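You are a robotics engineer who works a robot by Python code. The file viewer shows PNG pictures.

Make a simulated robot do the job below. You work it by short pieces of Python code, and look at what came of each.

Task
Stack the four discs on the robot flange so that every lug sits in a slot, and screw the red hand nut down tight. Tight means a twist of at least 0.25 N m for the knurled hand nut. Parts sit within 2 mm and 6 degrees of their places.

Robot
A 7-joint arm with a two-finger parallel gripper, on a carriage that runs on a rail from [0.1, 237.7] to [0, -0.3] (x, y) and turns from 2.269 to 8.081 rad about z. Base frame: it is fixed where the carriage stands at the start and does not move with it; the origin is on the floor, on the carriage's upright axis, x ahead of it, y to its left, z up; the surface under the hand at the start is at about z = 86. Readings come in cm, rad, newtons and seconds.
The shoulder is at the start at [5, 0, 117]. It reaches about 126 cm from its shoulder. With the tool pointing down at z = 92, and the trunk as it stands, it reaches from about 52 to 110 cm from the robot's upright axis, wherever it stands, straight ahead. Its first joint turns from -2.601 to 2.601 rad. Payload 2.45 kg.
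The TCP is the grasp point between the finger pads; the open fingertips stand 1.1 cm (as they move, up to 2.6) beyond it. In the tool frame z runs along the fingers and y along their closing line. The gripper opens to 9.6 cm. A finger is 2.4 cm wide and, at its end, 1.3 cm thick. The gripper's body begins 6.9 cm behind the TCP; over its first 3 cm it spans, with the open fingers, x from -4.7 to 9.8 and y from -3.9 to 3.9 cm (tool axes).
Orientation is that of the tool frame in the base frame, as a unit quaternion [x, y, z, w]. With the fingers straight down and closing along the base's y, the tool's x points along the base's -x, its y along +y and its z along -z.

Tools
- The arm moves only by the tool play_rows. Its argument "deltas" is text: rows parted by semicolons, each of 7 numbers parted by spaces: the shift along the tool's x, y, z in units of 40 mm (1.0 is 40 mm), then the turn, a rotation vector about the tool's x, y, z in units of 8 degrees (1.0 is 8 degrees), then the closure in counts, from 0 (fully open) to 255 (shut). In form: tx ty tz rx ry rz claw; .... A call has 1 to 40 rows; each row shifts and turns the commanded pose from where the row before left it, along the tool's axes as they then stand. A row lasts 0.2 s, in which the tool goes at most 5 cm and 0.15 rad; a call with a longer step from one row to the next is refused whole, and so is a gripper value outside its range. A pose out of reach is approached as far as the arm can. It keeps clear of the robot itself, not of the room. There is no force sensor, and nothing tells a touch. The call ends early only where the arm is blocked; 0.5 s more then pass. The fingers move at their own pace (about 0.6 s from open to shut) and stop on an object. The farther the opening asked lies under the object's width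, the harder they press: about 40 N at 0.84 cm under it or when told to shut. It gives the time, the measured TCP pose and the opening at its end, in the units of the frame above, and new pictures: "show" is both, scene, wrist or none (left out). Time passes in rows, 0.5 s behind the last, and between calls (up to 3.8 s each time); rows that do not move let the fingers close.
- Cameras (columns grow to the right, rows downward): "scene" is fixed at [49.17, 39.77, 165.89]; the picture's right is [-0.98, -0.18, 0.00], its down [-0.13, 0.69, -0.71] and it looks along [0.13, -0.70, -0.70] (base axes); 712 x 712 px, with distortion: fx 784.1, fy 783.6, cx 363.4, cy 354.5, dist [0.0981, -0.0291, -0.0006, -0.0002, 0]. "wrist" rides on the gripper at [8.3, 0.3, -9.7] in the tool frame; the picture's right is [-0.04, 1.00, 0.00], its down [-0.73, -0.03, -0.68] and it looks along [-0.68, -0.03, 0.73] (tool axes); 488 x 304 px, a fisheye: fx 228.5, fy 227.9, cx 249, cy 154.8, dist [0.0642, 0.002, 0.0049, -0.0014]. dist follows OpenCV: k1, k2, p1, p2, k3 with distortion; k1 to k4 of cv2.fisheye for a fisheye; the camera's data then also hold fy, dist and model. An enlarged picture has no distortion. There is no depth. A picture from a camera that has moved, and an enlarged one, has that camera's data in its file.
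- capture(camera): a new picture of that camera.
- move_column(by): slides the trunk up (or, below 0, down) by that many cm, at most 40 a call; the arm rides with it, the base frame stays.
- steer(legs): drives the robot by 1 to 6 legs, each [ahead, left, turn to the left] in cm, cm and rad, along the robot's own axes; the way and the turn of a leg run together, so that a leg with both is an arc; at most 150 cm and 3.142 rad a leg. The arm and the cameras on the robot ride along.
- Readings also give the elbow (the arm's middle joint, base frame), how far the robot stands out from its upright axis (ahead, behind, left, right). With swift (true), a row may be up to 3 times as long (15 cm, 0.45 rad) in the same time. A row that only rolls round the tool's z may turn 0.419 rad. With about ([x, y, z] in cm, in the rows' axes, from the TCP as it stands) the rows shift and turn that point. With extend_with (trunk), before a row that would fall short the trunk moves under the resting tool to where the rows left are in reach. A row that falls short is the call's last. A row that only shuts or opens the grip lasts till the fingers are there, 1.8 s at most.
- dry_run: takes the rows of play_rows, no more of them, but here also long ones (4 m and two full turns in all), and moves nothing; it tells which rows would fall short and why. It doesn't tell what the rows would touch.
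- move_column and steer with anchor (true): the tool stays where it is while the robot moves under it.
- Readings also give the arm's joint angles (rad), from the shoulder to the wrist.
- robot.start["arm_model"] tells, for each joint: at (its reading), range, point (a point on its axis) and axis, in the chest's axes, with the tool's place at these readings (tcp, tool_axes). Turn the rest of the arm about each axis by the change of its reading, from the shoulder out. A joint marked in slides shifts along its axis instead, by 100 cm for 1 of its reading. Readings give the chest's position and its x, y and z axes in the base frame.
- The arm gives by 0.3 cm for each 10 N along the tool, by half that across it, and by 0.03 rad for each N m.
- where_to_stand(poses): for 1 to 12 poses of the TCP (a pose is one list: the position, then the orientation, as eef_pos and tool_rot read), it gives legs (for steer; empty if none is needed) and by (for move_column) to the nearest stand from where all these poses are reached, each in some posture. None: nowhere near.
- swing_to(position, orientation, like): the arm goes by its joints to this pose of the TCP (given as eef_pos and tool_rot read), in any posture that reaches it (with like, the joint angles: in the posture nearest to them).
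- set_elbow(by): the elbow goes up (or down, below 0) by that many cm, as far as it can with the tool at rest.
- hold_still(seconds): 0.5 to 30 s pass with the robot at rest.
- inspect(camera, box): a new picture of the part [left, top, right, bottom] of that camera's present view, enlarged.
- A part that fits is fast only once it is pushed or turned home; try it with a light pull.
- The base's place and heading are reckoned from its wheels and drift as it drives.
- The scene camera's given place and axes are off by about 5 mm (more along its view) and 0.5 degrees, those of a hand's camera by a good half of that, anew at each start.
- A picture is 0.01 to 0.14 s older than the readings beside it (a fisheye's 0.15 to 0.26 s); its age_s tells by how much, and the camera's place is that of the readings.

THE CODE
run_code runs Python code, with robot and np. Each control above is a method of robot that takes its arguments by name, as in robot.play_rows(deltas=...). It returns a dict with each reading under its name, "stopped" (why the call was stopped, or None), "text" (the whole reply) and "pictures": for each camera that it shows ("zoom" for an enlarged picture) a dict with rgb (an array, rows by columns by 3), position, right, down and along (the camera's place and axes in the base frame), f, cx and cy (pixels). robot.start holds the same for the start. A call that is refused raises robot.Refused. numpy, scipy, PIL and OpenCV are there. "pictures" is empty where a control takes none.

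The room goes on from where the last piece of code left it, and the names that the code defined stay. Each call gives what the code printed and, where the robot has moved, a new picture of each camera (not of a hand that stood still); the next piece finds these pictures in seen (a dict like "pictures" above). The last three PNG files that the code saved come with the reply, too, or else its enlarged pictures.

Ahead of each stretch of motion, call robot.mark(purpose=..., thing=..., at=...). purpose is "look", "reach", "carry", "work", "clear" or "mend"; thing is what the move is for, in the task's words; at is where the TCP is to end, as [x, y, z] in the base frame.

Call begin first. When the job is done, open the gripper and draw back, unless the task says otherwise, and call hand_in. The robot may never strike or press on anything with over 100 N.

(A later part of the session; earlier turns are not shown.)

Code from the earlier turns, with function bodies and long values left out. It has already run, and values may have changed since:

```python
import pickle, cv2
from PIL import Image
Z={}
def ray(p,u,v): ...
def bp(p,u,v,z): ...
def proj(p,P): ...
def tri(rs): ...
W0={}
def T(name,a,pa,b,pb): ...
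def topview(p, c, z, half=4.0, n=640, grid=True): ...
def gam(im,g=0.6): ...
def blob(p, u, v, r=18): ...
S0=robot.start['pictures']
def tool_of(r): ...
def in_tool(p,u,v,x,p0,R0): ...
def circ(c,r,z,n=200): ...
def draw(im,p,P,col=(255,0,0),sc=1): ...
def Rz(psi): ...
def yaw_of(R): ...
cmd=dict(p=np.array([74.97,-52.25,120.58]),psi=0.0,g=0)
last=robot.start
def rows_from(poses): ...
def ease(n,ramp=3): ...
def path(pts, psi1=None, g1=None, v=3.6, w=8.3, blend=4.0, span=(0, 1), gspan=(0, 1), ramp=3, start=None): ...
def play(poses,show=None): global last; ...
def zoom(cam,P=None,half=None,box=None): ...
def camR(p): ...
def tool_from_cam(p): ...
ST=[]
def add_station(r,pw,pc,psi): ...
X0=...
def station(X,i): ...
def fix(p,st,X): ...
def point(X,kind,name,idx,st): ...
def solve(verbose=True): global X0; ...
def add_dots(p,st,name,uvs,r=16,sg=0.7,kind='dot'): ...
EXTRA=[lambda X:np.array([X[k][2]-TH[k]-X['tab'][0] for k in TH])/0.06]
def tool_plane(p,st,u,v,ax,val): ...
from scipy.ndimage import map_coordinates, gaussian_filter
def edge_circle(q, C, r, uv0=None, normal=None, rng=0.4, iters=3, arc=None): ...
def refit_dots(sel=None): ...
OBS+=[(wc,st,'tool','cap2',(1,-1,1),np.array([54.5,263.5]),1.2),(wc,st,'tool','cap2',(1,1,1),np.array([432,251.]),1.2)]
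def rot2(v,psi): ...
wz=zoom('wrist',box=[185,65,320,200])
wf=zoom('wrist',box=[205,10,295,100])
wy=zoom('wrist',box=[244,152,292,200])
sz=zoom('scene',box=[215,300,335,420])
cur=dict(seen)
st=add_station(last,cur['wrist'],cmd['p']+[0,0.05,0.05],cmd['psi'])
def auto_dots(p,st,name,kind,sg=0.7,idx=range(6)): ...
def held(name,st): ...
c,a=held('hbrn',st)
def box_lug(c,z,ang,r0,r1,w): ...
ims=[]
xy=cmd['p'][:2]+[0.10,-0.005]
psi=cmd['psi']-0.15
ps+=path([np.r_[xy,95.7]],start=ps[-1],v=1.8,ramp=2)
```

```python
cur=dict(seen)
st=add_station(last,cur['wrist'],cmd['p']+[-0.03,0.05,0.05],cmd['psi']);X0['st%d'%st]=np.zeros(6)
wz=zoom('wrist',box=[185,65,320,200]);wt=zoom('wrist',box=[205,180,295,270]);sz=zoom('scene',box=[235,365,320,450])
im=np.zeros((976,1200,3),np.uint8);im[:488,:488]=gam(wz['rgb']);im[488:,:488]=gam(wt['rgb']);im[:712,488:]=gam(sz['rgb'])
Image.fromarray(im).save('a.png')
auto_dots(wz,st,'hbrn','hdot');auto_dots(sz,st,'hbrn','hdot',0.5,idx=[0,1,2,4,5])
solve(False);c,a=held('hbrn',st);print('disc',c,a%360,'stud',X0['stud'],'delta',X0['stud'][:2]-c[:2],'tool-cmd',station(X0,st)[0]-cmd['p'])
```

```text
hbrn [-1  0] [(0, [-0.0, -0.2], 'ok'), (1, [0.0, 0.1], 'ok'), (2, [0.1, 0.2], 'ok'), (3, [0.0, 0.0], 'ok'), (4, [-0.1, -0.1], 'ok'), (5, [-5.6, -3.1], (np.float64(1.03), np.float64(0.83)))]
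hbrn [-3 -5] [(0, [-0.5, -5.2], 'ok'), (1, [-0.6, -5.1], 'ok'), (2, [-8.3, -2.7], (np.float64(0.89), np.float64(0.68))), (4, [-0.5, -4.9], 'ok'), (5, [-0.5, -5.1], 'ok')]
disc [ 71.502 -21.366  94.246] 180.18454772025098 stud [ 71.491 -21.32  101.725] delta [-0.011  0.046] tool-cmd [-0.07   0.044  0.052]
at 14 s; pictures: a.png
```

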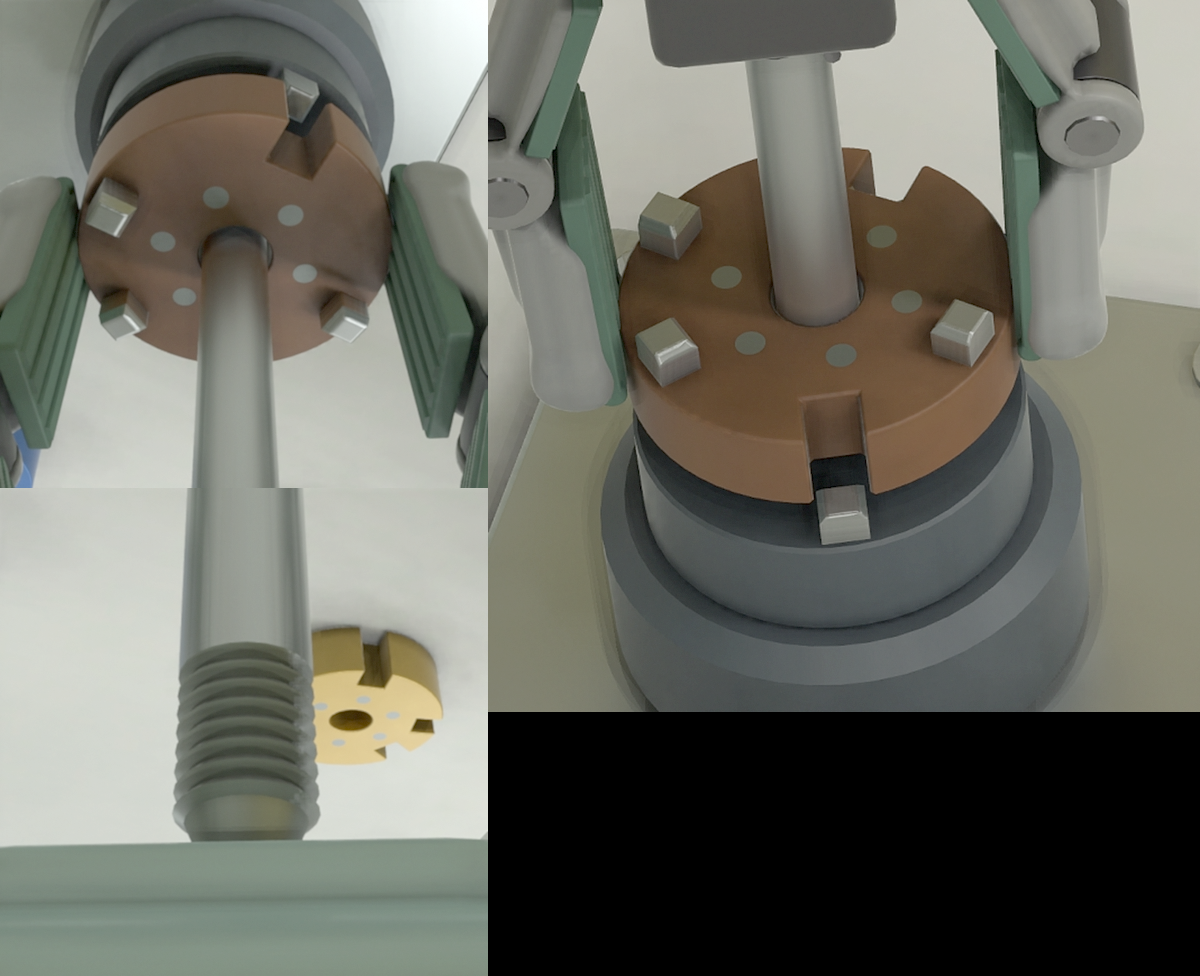

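```python
xy=cmd['p'][:2]+[0.0,0.02];psi=cmd['psi']-0.15
play([(np.r_[xy,95.3],psi,255),(np.r_[xy,95.0],psi,255),(np.r_[xy,94.84],psi,255),(np.r_[xy,94.84],psi,255)])
robot.mark(purpose='clear',thing='brown disc',at=[xy[0],xy[1],107])
play([(cmd['p'],psi,40)]);
```

```text
t 14.5 n 4 stop None pos [ 71.64 -21.51  94.96] err [ 0.024 -0.03   0.12 ] roterr [-0.    -0.    -0.164] grip 5.77 q [0.312, 1.566, 0.12, 0.12, 0.0, -1.566, -2.196]
t 15.3 n 1 stop None pos [ 71.63 -21.51  94.96] err [ 0.014 -0.03   0.12 ] roterr [-0.    -0.    -0.164] grip 8.13 q [0.312, 1.566, 0.12, 0.12, 0.0, -1.566, -2.196]
at 15 s; pictures: scene, wrist
```

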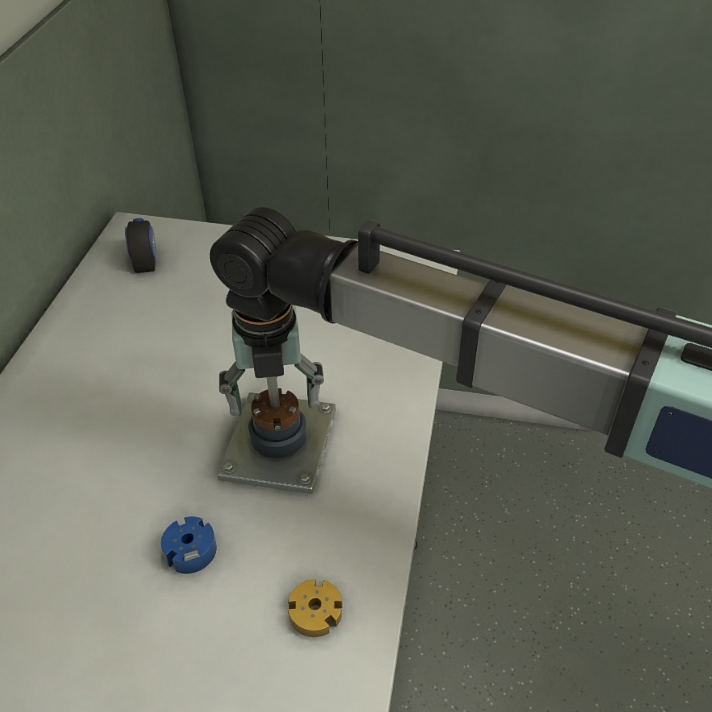

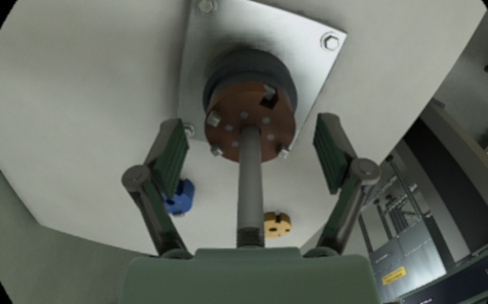

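```python
def here():
    global cur,st
    cur=dict(seen);st=add_station(last,cur['wrist'],cmd['p']+[-0.03,0.05,0.05],cmd['psi']);X0['st%d'%st]=np.zeros(6);return st
def pair(wz,sz,w2=None,name='a.png'):
    im=np.zeros((976 if w2 is not None else 712,1200,3),np.uint8);im[:488,:488]=gam(wz['rgb']);im[:712,488:]=gam(sz['rgb'])
    if w2 is not None: im[488:,:488]=gam(w2['rgb'])
    Image.fromarray(im).save(name)
here()
wz=zoom('wrist',box=[185,55,320,190]);sz=zoom('scene',box=[235,365,320,450]);pair(wz,sz)
X0['sbrn']=np.r_[X0['stud'][:2],93.22,180]
auto_dots(wz,st,'sbrn','dot',idx=[0,1,2,3,4]);auto_dots(sz,st,'sbrn','dot',0.5,idx=[0,1,4,5])
solve(False);print(X0['sbrn'],X0['stud'],station(X0,st)[0]-cmd['p'])
```

```text
sbrn [-1  0] [(0, [-0.2, 0.1], 'ok'), (1, [-0.3, -0.1], 'ok'), (2, [-0.5, -0.1], 'ok'), (3, [-0.9, 0.1], 'ok'), (4, [-0.8, 0.2], 'ok')]
sbrn [-2 -5] [(0, [-0.6, -4.7], 'ok'), (1, [-0.4, -4.6], 'ok'), (4, [-0.9, -4.7], 'ok'), (5, [-0.8, -4.7], 'ok')]
[ 71.506 -21.356  93.277 179.93 ] [ 71.491 -21.319 101.722] [-0.072  0.038  0.086]
at 15 s; pictures: a.png
```

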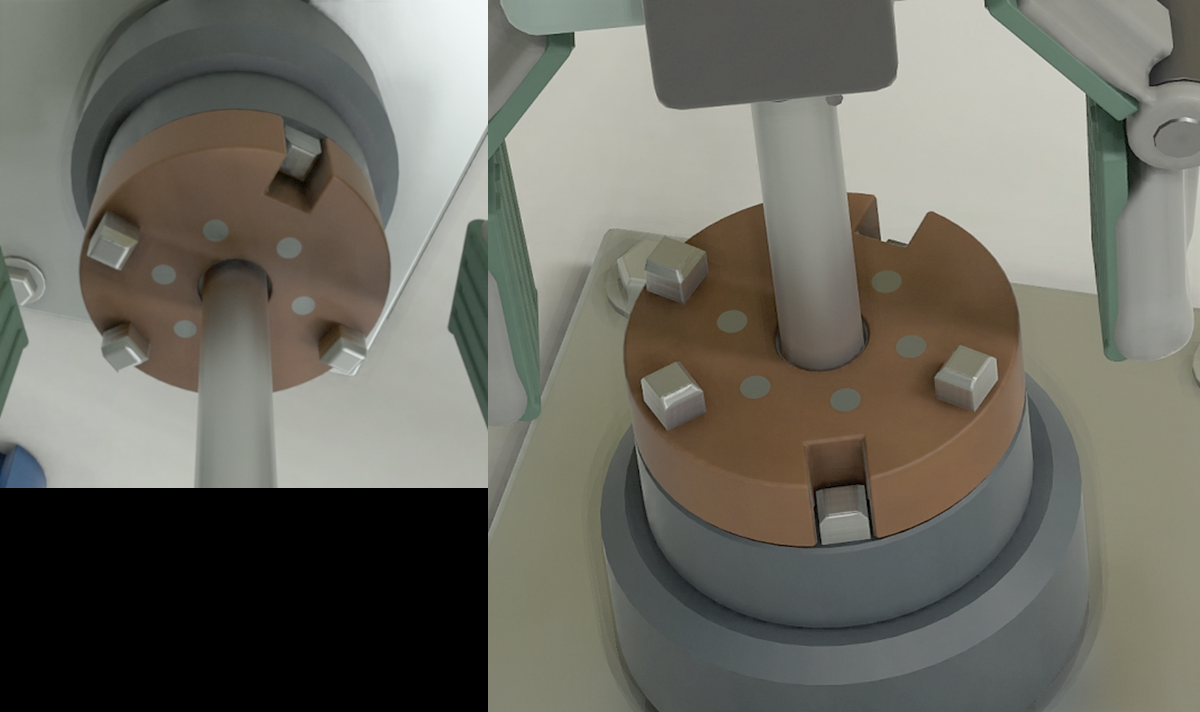

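```python
GEO=dict(brn=dict(lug=[-15,-135,165],slot=[80,-70],lw=.72,sw=.87),blu=dict(lug=[100],slot=[45,-75,-135],lw=1.6,sw=.87),
 blk=dict(lug=[-25,-70,160,60],slot=[-140],lw=.72,sw=1.8),yel=dict(lug=[],slot=[-20,-120,155,110],lw=0,sw=.87))
def overlay(p,s,name,g,n=700,half=3.4):
    q=fix(p,s,X0);c=X0[name];im=gam(topview(q,c,c[2],half=half,n=n)).copy();k=(n-1)/2/half
    f=lambda P:np.round(16*np.stack([(n-1)/2-(P[:,1]-c[1])*k,(n-1)/2-(P[:,0]-c[0])*k],1)).astype(np.int32)
    for a in GEO[g]['lug']: cv2.polylines(im,[f(box_lug(c,0,c[3]+a,2.07,2.72,GEO[g]['lw']))],False,(255,0,0),1,cv2.LINE_AA,4)
    for a in GEO[g]['slot']: cv2.polylines(im,[f(box_lug(c,0,c[3]+a,2.0,2.87,GEO[g]['sw']))],False,(0,255,0),1,cv2.LINE_AA,4)
    return im
Image.fromarray(np.hstack([overlay(sz,None,'sbrn','brn'),overlay(Z['blu'],None,'blu','blu')])).save('a.png')
Image.fromarray(np.hstack([overlay(W0['blk'],0,'blk','blk'),overlay(Z['yel'],None,'yel','yel')])).save('b.png')
```

```text
at 15 s; pictures: a.png, b.png
```

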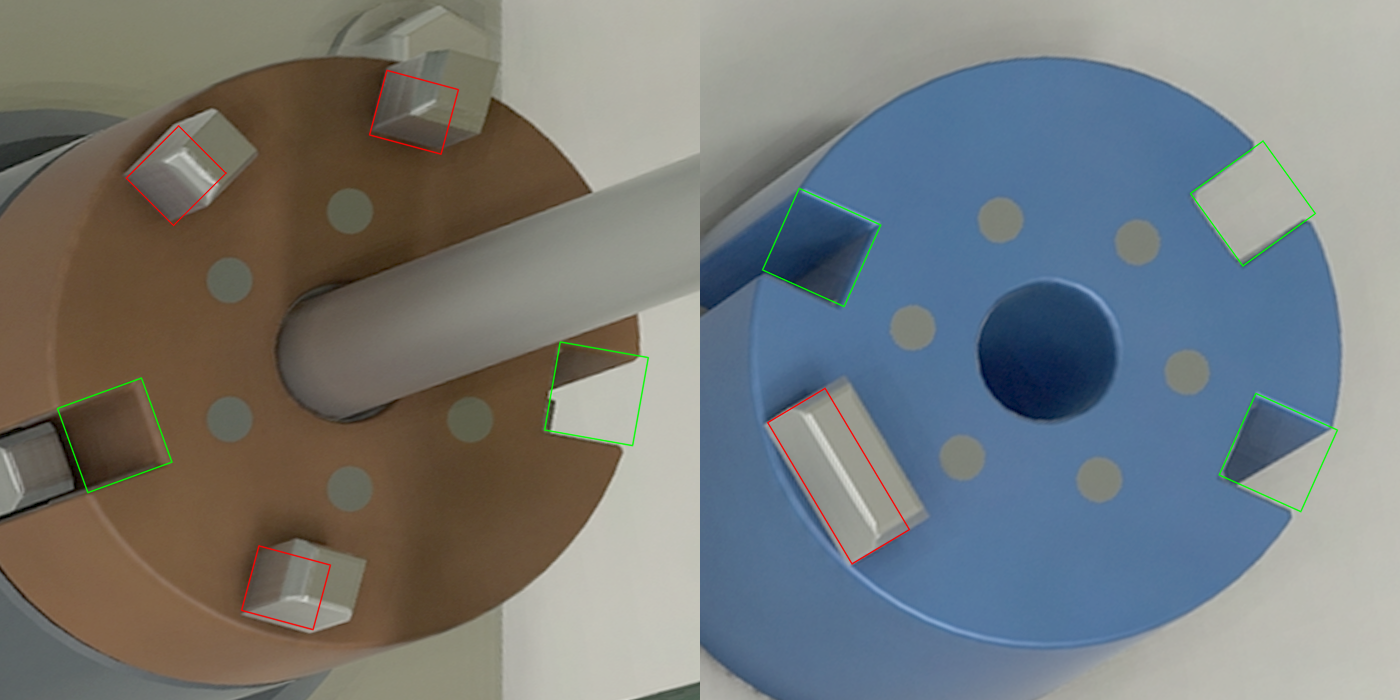

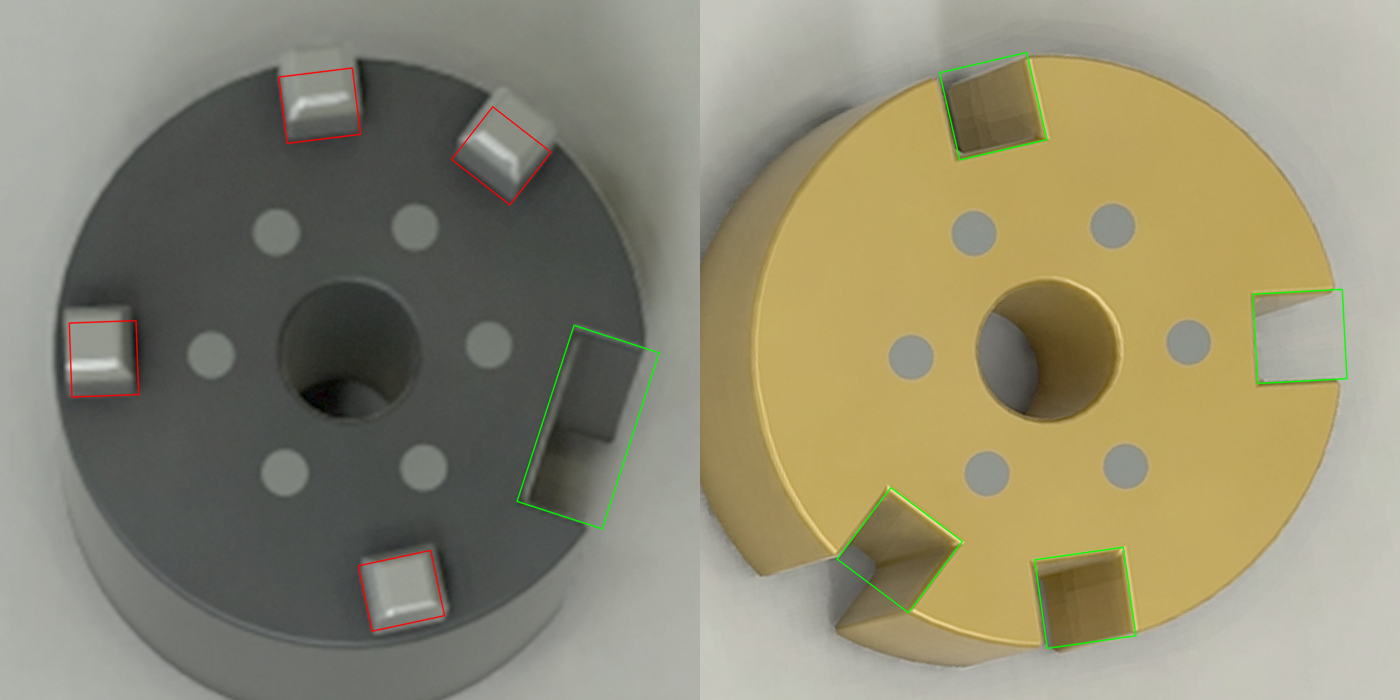

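```python
OFF=np.array([-0.04,0.05,0.05])
tg=np.r_[X0['blu'][:2],89.1]-OFF
ps=path([np.r_[cmd['p'][:2],107.0],np.r_[tg[:2],101],tg],psi1=6,span=(0.12,0.92),blend=4.0)
print(len(ps),robot.dry_run(deltas=rows_from(ps))['text'])
for q in ps: print(q[0],round(q[1],1))
```

```text
17 every row is in reach
[ 71.616 -21.48   95.488] 108.1
[ 71.616 -21.48   97.061] 108.1
[ 71.616 -21.48   99.56 ] 105.3
[ 71.616 -21.48  102.337] 98.3
[ 71.749 -21.089 105.051] 90.0
[ 72.525 -18.815 105.983] 81.8
[ 73.382 -16.303 105.175] 73.5
[ 74.232 -13.81  104.297] 65.3
[ 75.083 -11.317 103.418] 57.1
[ 75.933  -8.825 102.539] 48.8
[ 76.75   -6.432 101.422] 40.6
[77.297 -4.829 99.276] 32.4
[77.424 -4.457 96.547] 24.1
[77.424 -4.457 93.77 ] 15.9
[77.424 -4.457 91.271] 8.9
[77.424 -4.457 89.698] 6.0
[77.424 -4.457 89.05 ] 6.0
at 15 s; pictures: scene, wrist
```

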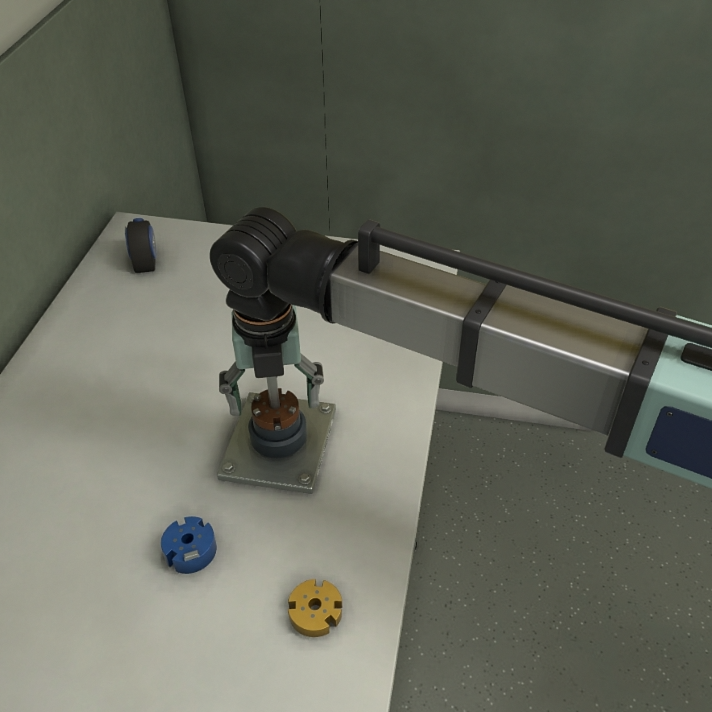

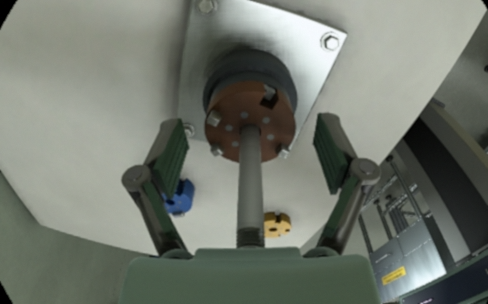

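```python
robot.mark(purpose='reach',thing='blue disc',at=list(tg))
play(ps+[(tg,6,40),(tg,6,255)]);
```

```text
t 20.1 n 19 stop None pos [77.35 -4.47 89.07] err [-0.074 -0.013  0.02 ] roterr [-0.126  0.223  0.074] grip 5.79 q [0.061, 1.485, 0.134, 0.134, -0.002, -1.489, -0.166]
at 20 s; pictures: scene, wrist
```

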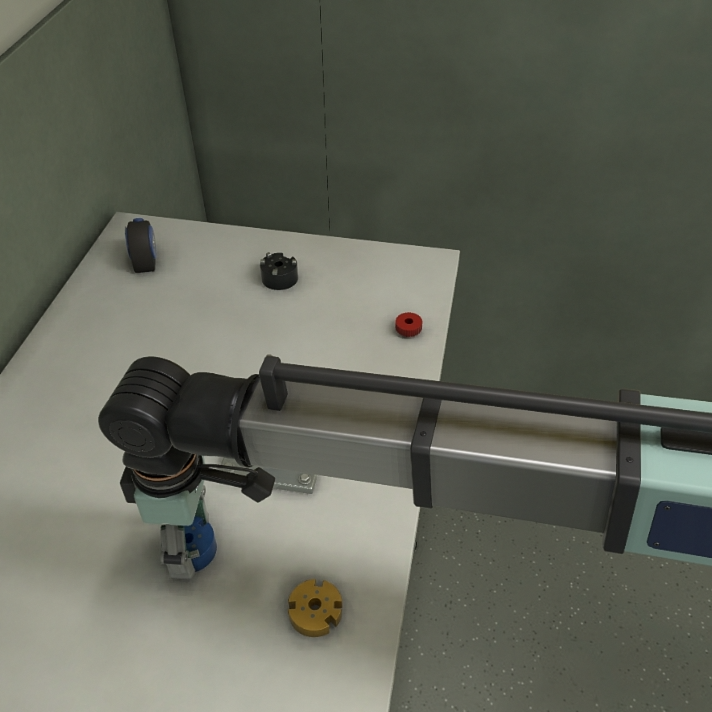

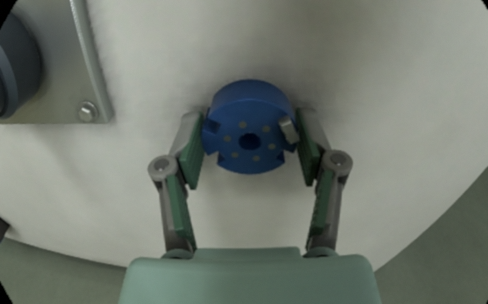

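```python
here()
wz=zoom('wrist',box=[185,65,320,200]);Image.fromarray(gam(wz['rgb'])).save('a.png')
X0['hblu']=np.array([0,0,X0['blu'][2]-ST[st][0][2],X0['blu'][3]-cmd['psi'],0,0])
EXTRA.append(lambda X:X['hblu'][4:6]/0.5)
auto_dots(wz,st,'hblu','hdot');solve(False);print(X0['hblu'],held('hblu',st),X0['blu'])
```

```text
hblu [0 0] [(0, [-0.5, 0.2], 'ok'), (1, [-0.7, 0.5], 'ok'), (2, [-0.5, 0.7], 'ok'), (3, [-0.2, 0.7], 'ok'), (4, [-0.0, 0.4], 'ok'), (5, [-0.2, 0.2], 'ok')]
[ 0.041 -0.008 -0.62  14.738  0.013 -0.009] (array([77.357, -4.411, 88.475]), np.float64(20.77088664460699)) [77.384 -4.407 88.512 20.822]
at 20 s; pictures: a.png
```

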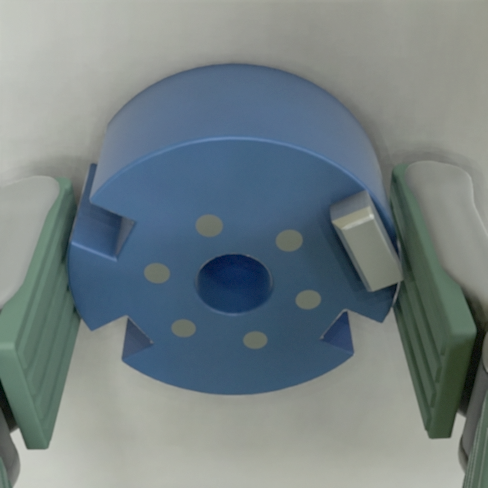

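```python
OFS=np.array([-0.07,0.04,0.05])
psi=119.93-X0['hblu'][3]
xy=X0['stud'][:2]-rot2(X0['hblu'],psi)-OFS[:2]
ps=path([cmd['p']+[0,0,9],np.r_[xy+[1.9,5.5],108.0],np.r_[xy,105.9]],psi1=psi,span=(0.08,1),blend=6)
print(len(ps),psi,xy);print(np.array([q[0] for q in ps]))
robot.mark(purpose='carry',thing='blue disc',at=[xy[0],xy[1],96.5])
play(ps);
```

```text
15 105.19150828420977 [ 71.564 -21.4  ]
[[ 77.424  -4.457  89.605]
 [ 77.424  -4.457  90.952]
 [ 77.424  -4.457  93.093]
 [ 77.353  -4.66   95.455]
 [ 77.079  -5.453  97.673]
 [ 76.646  -6.705  99.642]
 [ 76.104  -8.271 101.345]
 [ 75.507  -9.997 102.867]
 [ 74.905 -11.736 104.373]
 [ 74.273 -13.562 105.757]
 [ 73.578 -15.57  106.812]
 [ 72.816 -17.776 107.154]
 [ 72.148 -19.709 106.546]
 [ 71.734 -20.907 106.088]
 [ 71.564 -21.4   105.9  ]]
t 23.5 n 15 stop None pos [ 71.46 -21.48 105.87] err [-0.104 -0.08  -0.03 ] roterr [ 0.091 -0.07  -0.077] grip 5.79 q [0.312, 1.719, 0.122, 0.122, 0.0, -1.719, -2.149]
at 24 s; pictures: scene, wrist
```

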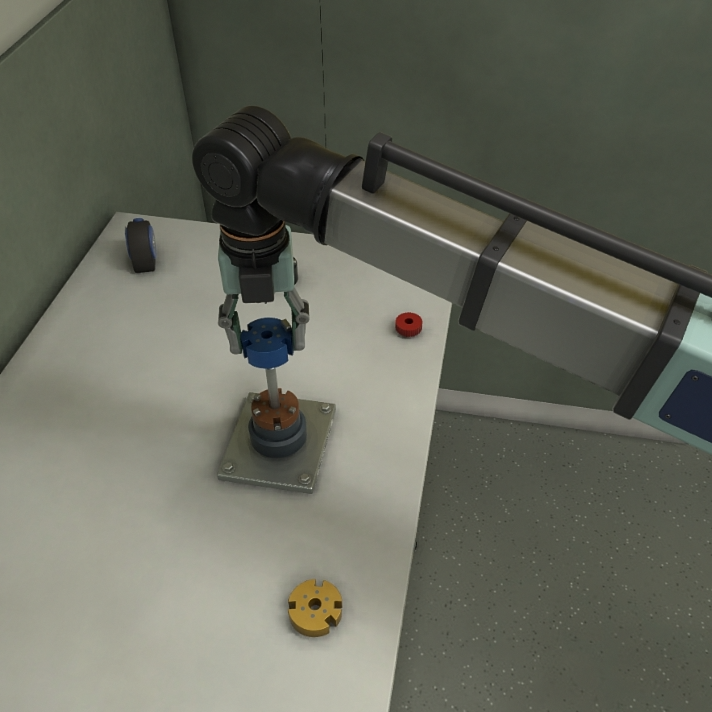

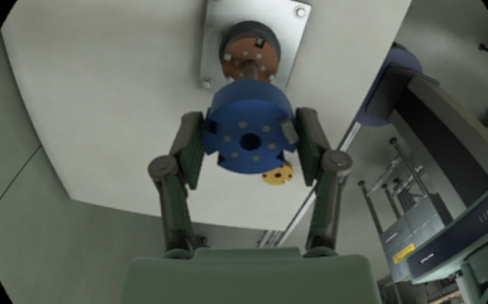

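```python
def check_hover(h,below):
    global wz,wf,sz
    here()
    wz=zoom('wrist',box=[185,65,320,200]);wf=zoom('wrist',box=[205,15,295,105]);sz=zoom('scene',box=[215,310,335,430]);pair(wz,sz,wf)
    auto_dots(wz,st,h,'hdot');auto_dots(sz,st,h,'hdot',0.5)
    vis=lambda c,lim:[i for i in range(6) if abs((X0[below][3]+60*i-c+180)%360-180)>lim]
    auto_dots(wf,st,below,'dot',idx=vis(cmd['psi'],75));auto_dots(sz,st,below,'dot',0.5,idx=vis(-70,40))
    solve(False);c,a=held(h,st)
    print(X0[h],'disc',c,a%360,'stud',X0['stud'],'below',X0[below],'delta',X0['stud'][:2]-c[:2],'tool-cmd',station(X0,st)[0]-cmd['p'])
check_hover('hblu','sbrn')
```

```text
hblu [0 0] [(0, [-0.0, -0.1], 'ok'), (1, [-0.0, -0.1], 'ok'), (2, [-0.1, -0.1], 'ok'), (3, [-0.0, -0.1], 'ok'), (4, [-0.0, -0.1], 'ok'), (5, [-0.0, -0.0], 'ok')]
hblu [-1  2] [(0, [-1.5, 2.0], 'ok'), (1, [-1.4, 2.0], 'ok'), (2, [-1.2, 2.4], 'ok'), (3, [-1.1, 2.6], 'ok'), (4, [-1.2, 2.6], 'ok'), (5, [-1.5, 2.4], 'ok')]
sbrn [ 2 -7] [(1, [2.0, -8.4], 'ok'), (2, [1.4, -7.2], 'ok'), (3, [2.0, -5.9], 'ok')]
sbrn [0 0] [(0, [-0.1, -0.3], 'ok'), (1, [-0.0, -0.2], 'ok'), (3, [-0.2, -0.1], 'ok'), (4, [-0.2, -0.1], 'ok'), (5, [-0.2, -0.3], 'ok')]
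[ 0.053 -0.009 -0.617 14.788  0.164 -0.161] disc [ 71.454 -21.263 105.309] 119.86233405182753 stud [ 71.493 -21.334 101.721] below [ 71.515 -21.393  93.26  180.005] delta [ 0.038 -0.071] tool-cmd [-0.106  0.082  0.026]
at 24 s; pictures: a.png
```

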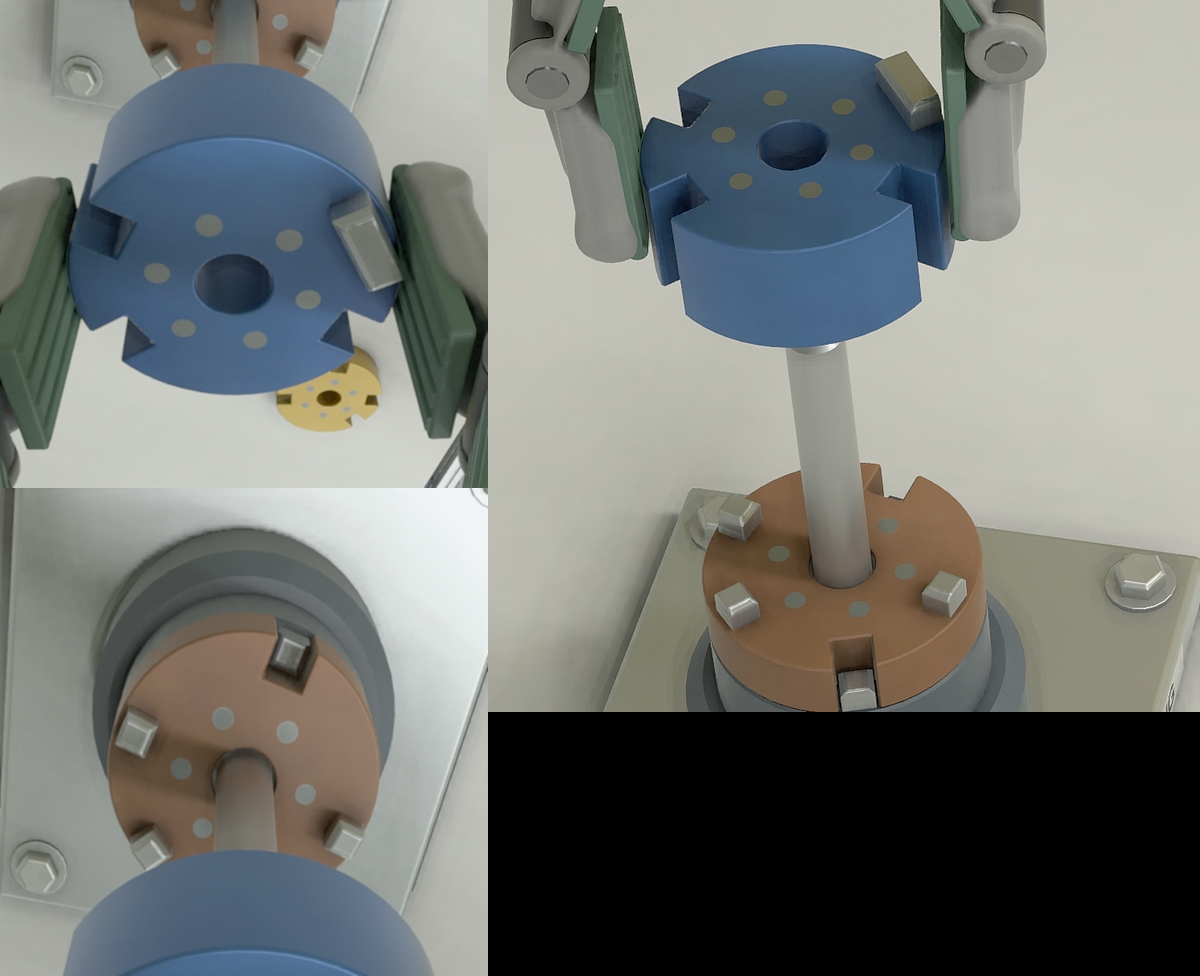

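```python
def lower(dxy,dpsi,zend,first=(0.4,1.0,1.7)):
    xy=cmd['p'][:2]+dxy;psi=cmd['psi']+dpsi;z=cmd['p'][2]
    ps=[(np.r_[xy,z-d],psi,255) for d in first]
    z0=z-first[-1];z1=zend+0.9;n=max(1,int(np.ceil((z0-z1)/1.5)))
    ps+=[(np.r_[xy,a],psi,255) for a in list(np.linspace(z0,z1,n+1)[1:])+[zend+0.45,zend+0.15,zend]]
    return play(ps)
lower([0.04,-0.08],0.1,96.47);
```

```text
t 25.9 n 11 stop None pos [ 71.65 -21.46  96.44] err [ 0.046  0.02  -0.03 ] roterr [ 0.022 -0.161 -0.177] grip 5.79 q [0.312, 1.588, 0.119, 0.119, 0.0, -1.587, -2.147]
at 26 s; pictures: scene, wrist
```

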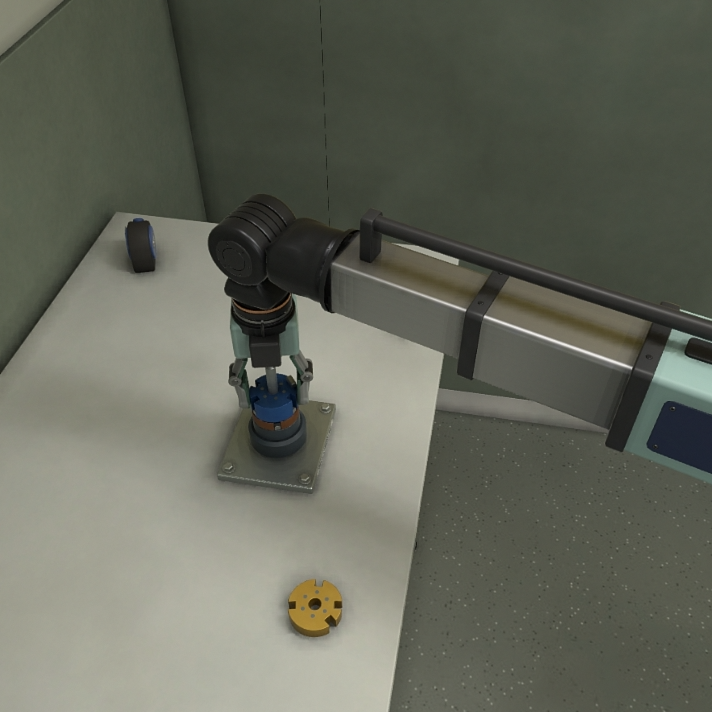

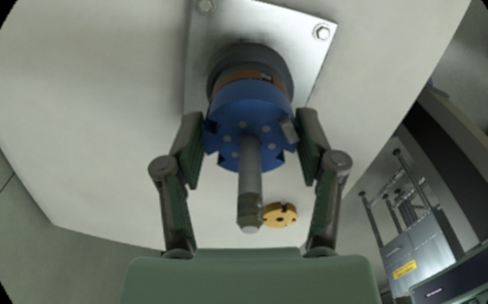

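```python
cur=dict(seen)
wz=zoom('wrist',box=[185,55,320,190]);sz=zoom('scene',box=[235,360,320,445]);pair(wz,sz)
```

```text
at 26 s; pictures: a.png
```

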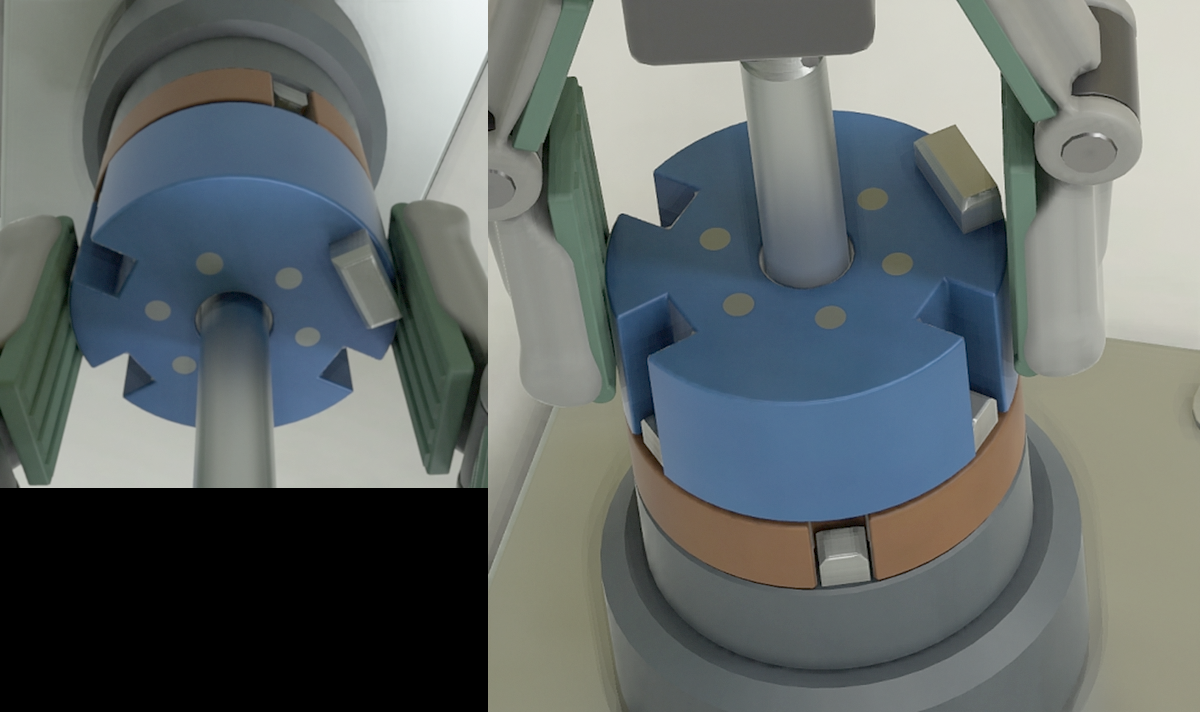

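```python
print(bp(S0['scene'],290,231,86),bp(S0['scene'],143,268,86))
robot.mark(purpose='clear',thing='blue disc',at=[cmd['p'][0],cmd['p'][1],106])
play([(cmd['p'],cmd['psi'],40)])
tg=np.r_[X0['blk'][:2],89.3]-np.array([0.0,0.06,0.05])
ps=path([np.r_[cmd['p'][:2],107.0],np.r_[tg[:2],100],tg],psi1=108,span=(0.12,0.92),blend=4.0)
print(np.array([q[0] for q in ps]))
robot.mark(purpose='reach',thing='black disc',at=list(tg))
play(ps+[(tg,108,40),(tg,108,255)]);
```

```text
[ 81.89  -66.539  86.   ] [102.551 -52.241  86.   ]
t 26.7 n 1 stop None pos [ 71.47 -21.58  96.43] err [-0.134 -0.1   -0.04 ] roterr [-0.139 -0.182 -0.177] grip 8.07 q [0.312, 1.587, 0.12, 0.12, 0.0, -1.585, -2.149]
[[ 71.604 -21.48   97.262]
 [ 71.604 -21.48   99.187]
 [ 71.604 -21.48  102.243]
 [ 71.775 -22.144 105.497]
 [ 72.561 -25.194 106.192]
 [ 73.392 -28.413 105.497]
 [ 74.222 -31.631 104.799]
 [ 75.052 -34.849 104.101]
 [ 75.882 -38.068 103.404]
 [ 76.711 -41.286 102.706]
 [ 77.541 -44.504 102.008]
 [ 78.371 -47.723 101.31 ]
 [ 79.197 -50.923 100.542]
 [ 79.815 -53.321  98.357]
 [ 79.93  -53.765  95.023]
 [ 79.93  -53.765  91.967]
 [ 79.93  -53.765  90.042]
 [ 79.93  -53.765  89.25 ]]
t 31.8 n 20 stop None pos [ 79.81 -53.76  89.3 ] err [-0.12   0.005  0.05 ] roterr [ 0.278 -0.202  0.072] grip 5.73 q [0.623, 1.504, 0.232, 0.232, 0.003, -1.506, -2.512]
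at 32 s; pictures: scene, wrist
```

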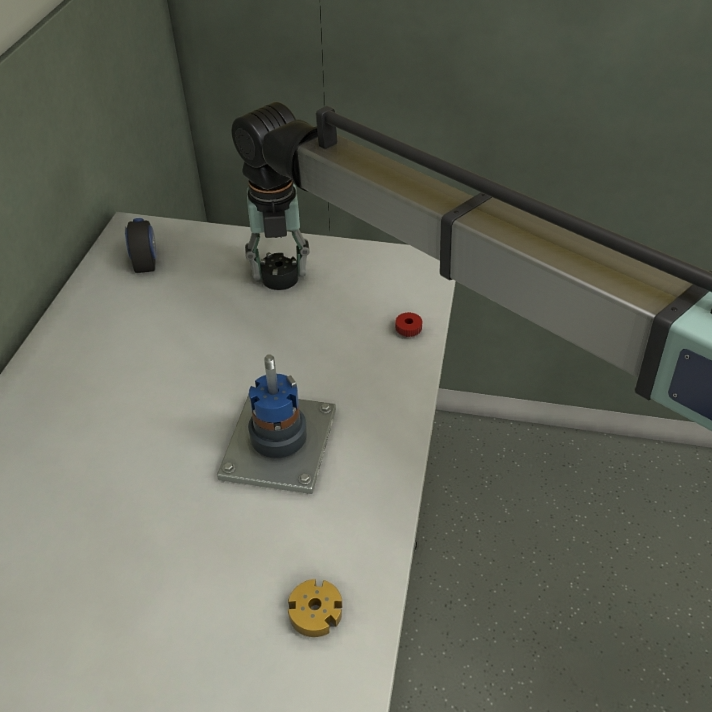

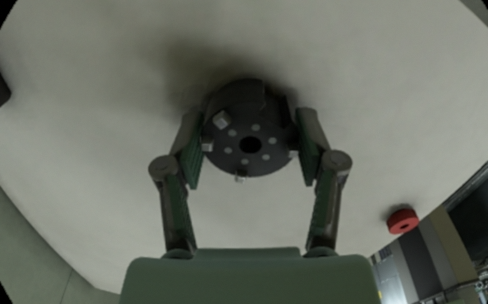

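```python
here()
wz=zoom('wrist',box=[185,65,320,200]);wn=zoom('wrist',box=[380,197,426,243]);sz=zoom('scene',box=[230,345,325,440]);pair(wz,sz,wn)
WN=(wn,st)
X0['hblk']=np.array([0,0,X0['blk'][2]-ST[st][0][2],X0['blk'][3]-cmd['psi'],0,0])
EXTRA.append(lambda X:X['hblk'][4:6]/0.5)
X0['sblu']=np.r_[X0['stud'][:2],95.87,120]
auto_dots(wz,st,'hblk','hdot');auto_dots(sz,None,'sblu','dot',0.5,idx=[0,1,2,4,5])
EXTRA.append(lambda X:(X['sblu'][:2]-X['stud'][:2])/0.06)
solve(False);print(X0['hblk'],held('hblk',st),X0['blk'],X0['sblu'])
print(proj(fix(wn,st,X0),X0['nut']))
```

```text
hblk [1 3] [(0, [0.1, 3.0], 'ok'), (1, [-0.2, 2.8], 'ok'), (2, [-0.3, 3.1], 'ok'), (3, [-0.2, 3.7], 'ok'), (4, [0.1, 4.0], 'ok'), (5, [0.2, 3.7], 'ok')]
sblu [-1 -4] [(0, [-0.8, -4.0], 'ok'), (1, [-0.7, -3.9], 'ok'), (2, [-0.6, -4.0], 'ok'), (4, [-0.8, -3.9], 'ok'), (5, [-0.9, -4.1], 'ok')]
[  0.07   -0.003  -0.362 -76.05    0.016   0.106] (array([ 79.846, -53.633,  88.923]), np.float64(32.007444075449285)) [ 79.931 -53.706  88.918  32.077] [ 71.497 -21.334  95.964 119.939]
[[243.96  284.014]]
at 32 s; pictures: a.png
```

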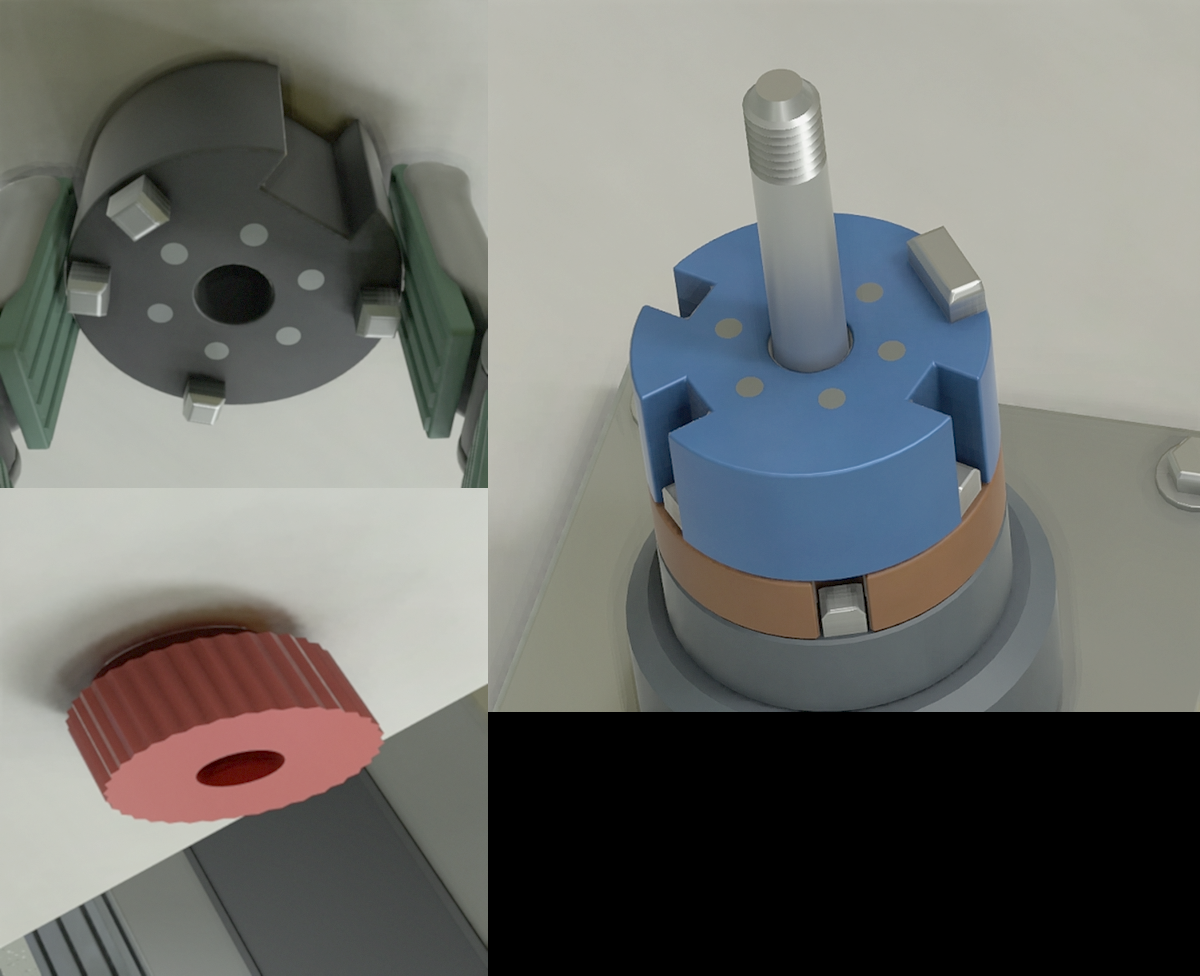

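```python
OBS.append((wn,st,'pt','nut',0,np.array([240.5,280.3]),1.5))
OFS=np.array([-0.085,0.06,0.04])
psi=(X0['sblu'][3]+100+140-360)-X0['hblk'][3]
xy=X0['stud'][:2]-rot2(X0['hblk'],psi)-OFS[:2]
ps=path([cmd['p']+[0,0,7],np.r_[xy+[1.7,-6.5],108.0],np.r_[xy,106.1]],psi1=psi,span=(0.1,1),blend=6)
print(len(ps),psi,xy);print(np.array([q[0] for q in ps]))
robot.mark(purpose='carry',thing='black disc',at=[xy[0],xy[1],99.3])
play(ps);
```

```text
15 75.98905275613798 [ 71.558 -21.462]
[[ 79.93  -53.765  90.037]
 [ 79.93  -53.765  91.947]
 [ 79.787 -53.213  94.881]
 [ 79.202 -50.951  97.268]
 [ 78.458 -48.071  98.843]
 [ 77.685 -45.084 100.203]
 [ 76.913 -42.098 101.563]
 [ 76.141 -39.111 102.923]
 [ 75.369 -36.125 104.283]
 [ 74.596 -33.137 105.641]
 [ 73.802 -30.07  106.785]
 [ 72.968 -26.857 107.314]
 [ 72.215 -23.973 106.834]
 [ 71.75  -22.194 106.314]
 [ 71.558 -21.462 106.1  ]]
t 35.3 n 15 stop None pos [ 71.59 -21.52 105.93] err [ 0.032 -0.058 -0.17 ] roterr [-0.02  -0.161  0.042] grip 5.73 q [0.312, 1.723, 0.124, 0.124, 0.0, -1.721, -1.639]
at 35 s; pictures: scene, wrist
```

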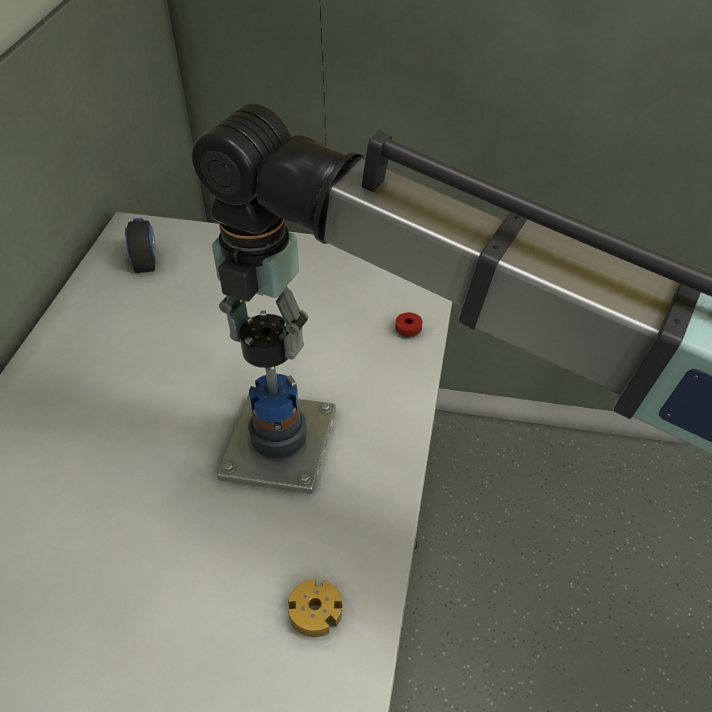

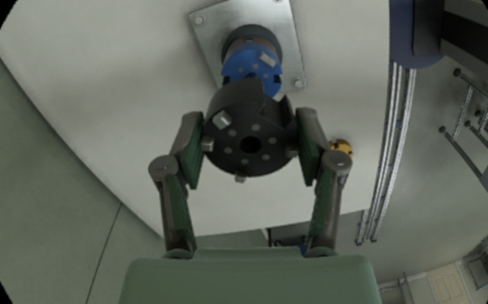

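```python
check_hover('hblk','sblu')
```

```text
hblk [1 0] [(0, [-0.1, -0.1], 'ok'), (1, [-0.0, -0.0], 'ok'), (2, [0.0, -0.0], 'ok'), (3, [0.1, 0.1], 'ok'), (4, [-0.0, 0.1], 'ok'), (5, [-0.1, 0.1], 'ok')]
hblk [-3 -4] [(0, [-1.8, -3.8], 'ok'), (1, [-1.7, -4.1], 'ok'), (2, [-1.8, -4.4], 'ok'), (3, [-1.9, -4.4], 'ok'), (4, [-1.9, -4.3], 'ok'), (5, [-1.9, -4.0], 'ok')]
sblu [ 5 10] [(1, [4.3, 10.4], 'ok'), (2, [5.2, 11.3], 'ok'), (3, [5.8, 10.6], 'ok'), (4, [2.1, 6.8], (np.float64(1.33), np.float64(1.32)))]
sblu [0 0] [(0, [-0.2, -0.3], 'ok'), (1, [-0.3, -0.3], 'ok'), (2, [-0.1, -0.2], 'ok'), (4, [-0.1, -0.1], 'ok'), (5, [-0.2, -0.2], 'ok')]
[  0.065  -0.005  -0.376 -76.008   0.121   0.086] disc [ 71.595 -21.418 105.656] 359.99911429495074 stud [ 71.47  -21.285 101.741] below [ 71.459 -21.233  96.047 119.936] delta [-0.125  0.132] tool-cmd [ 0.016 -0.017 -0.068]
at 35 s; pictures: a.png
```

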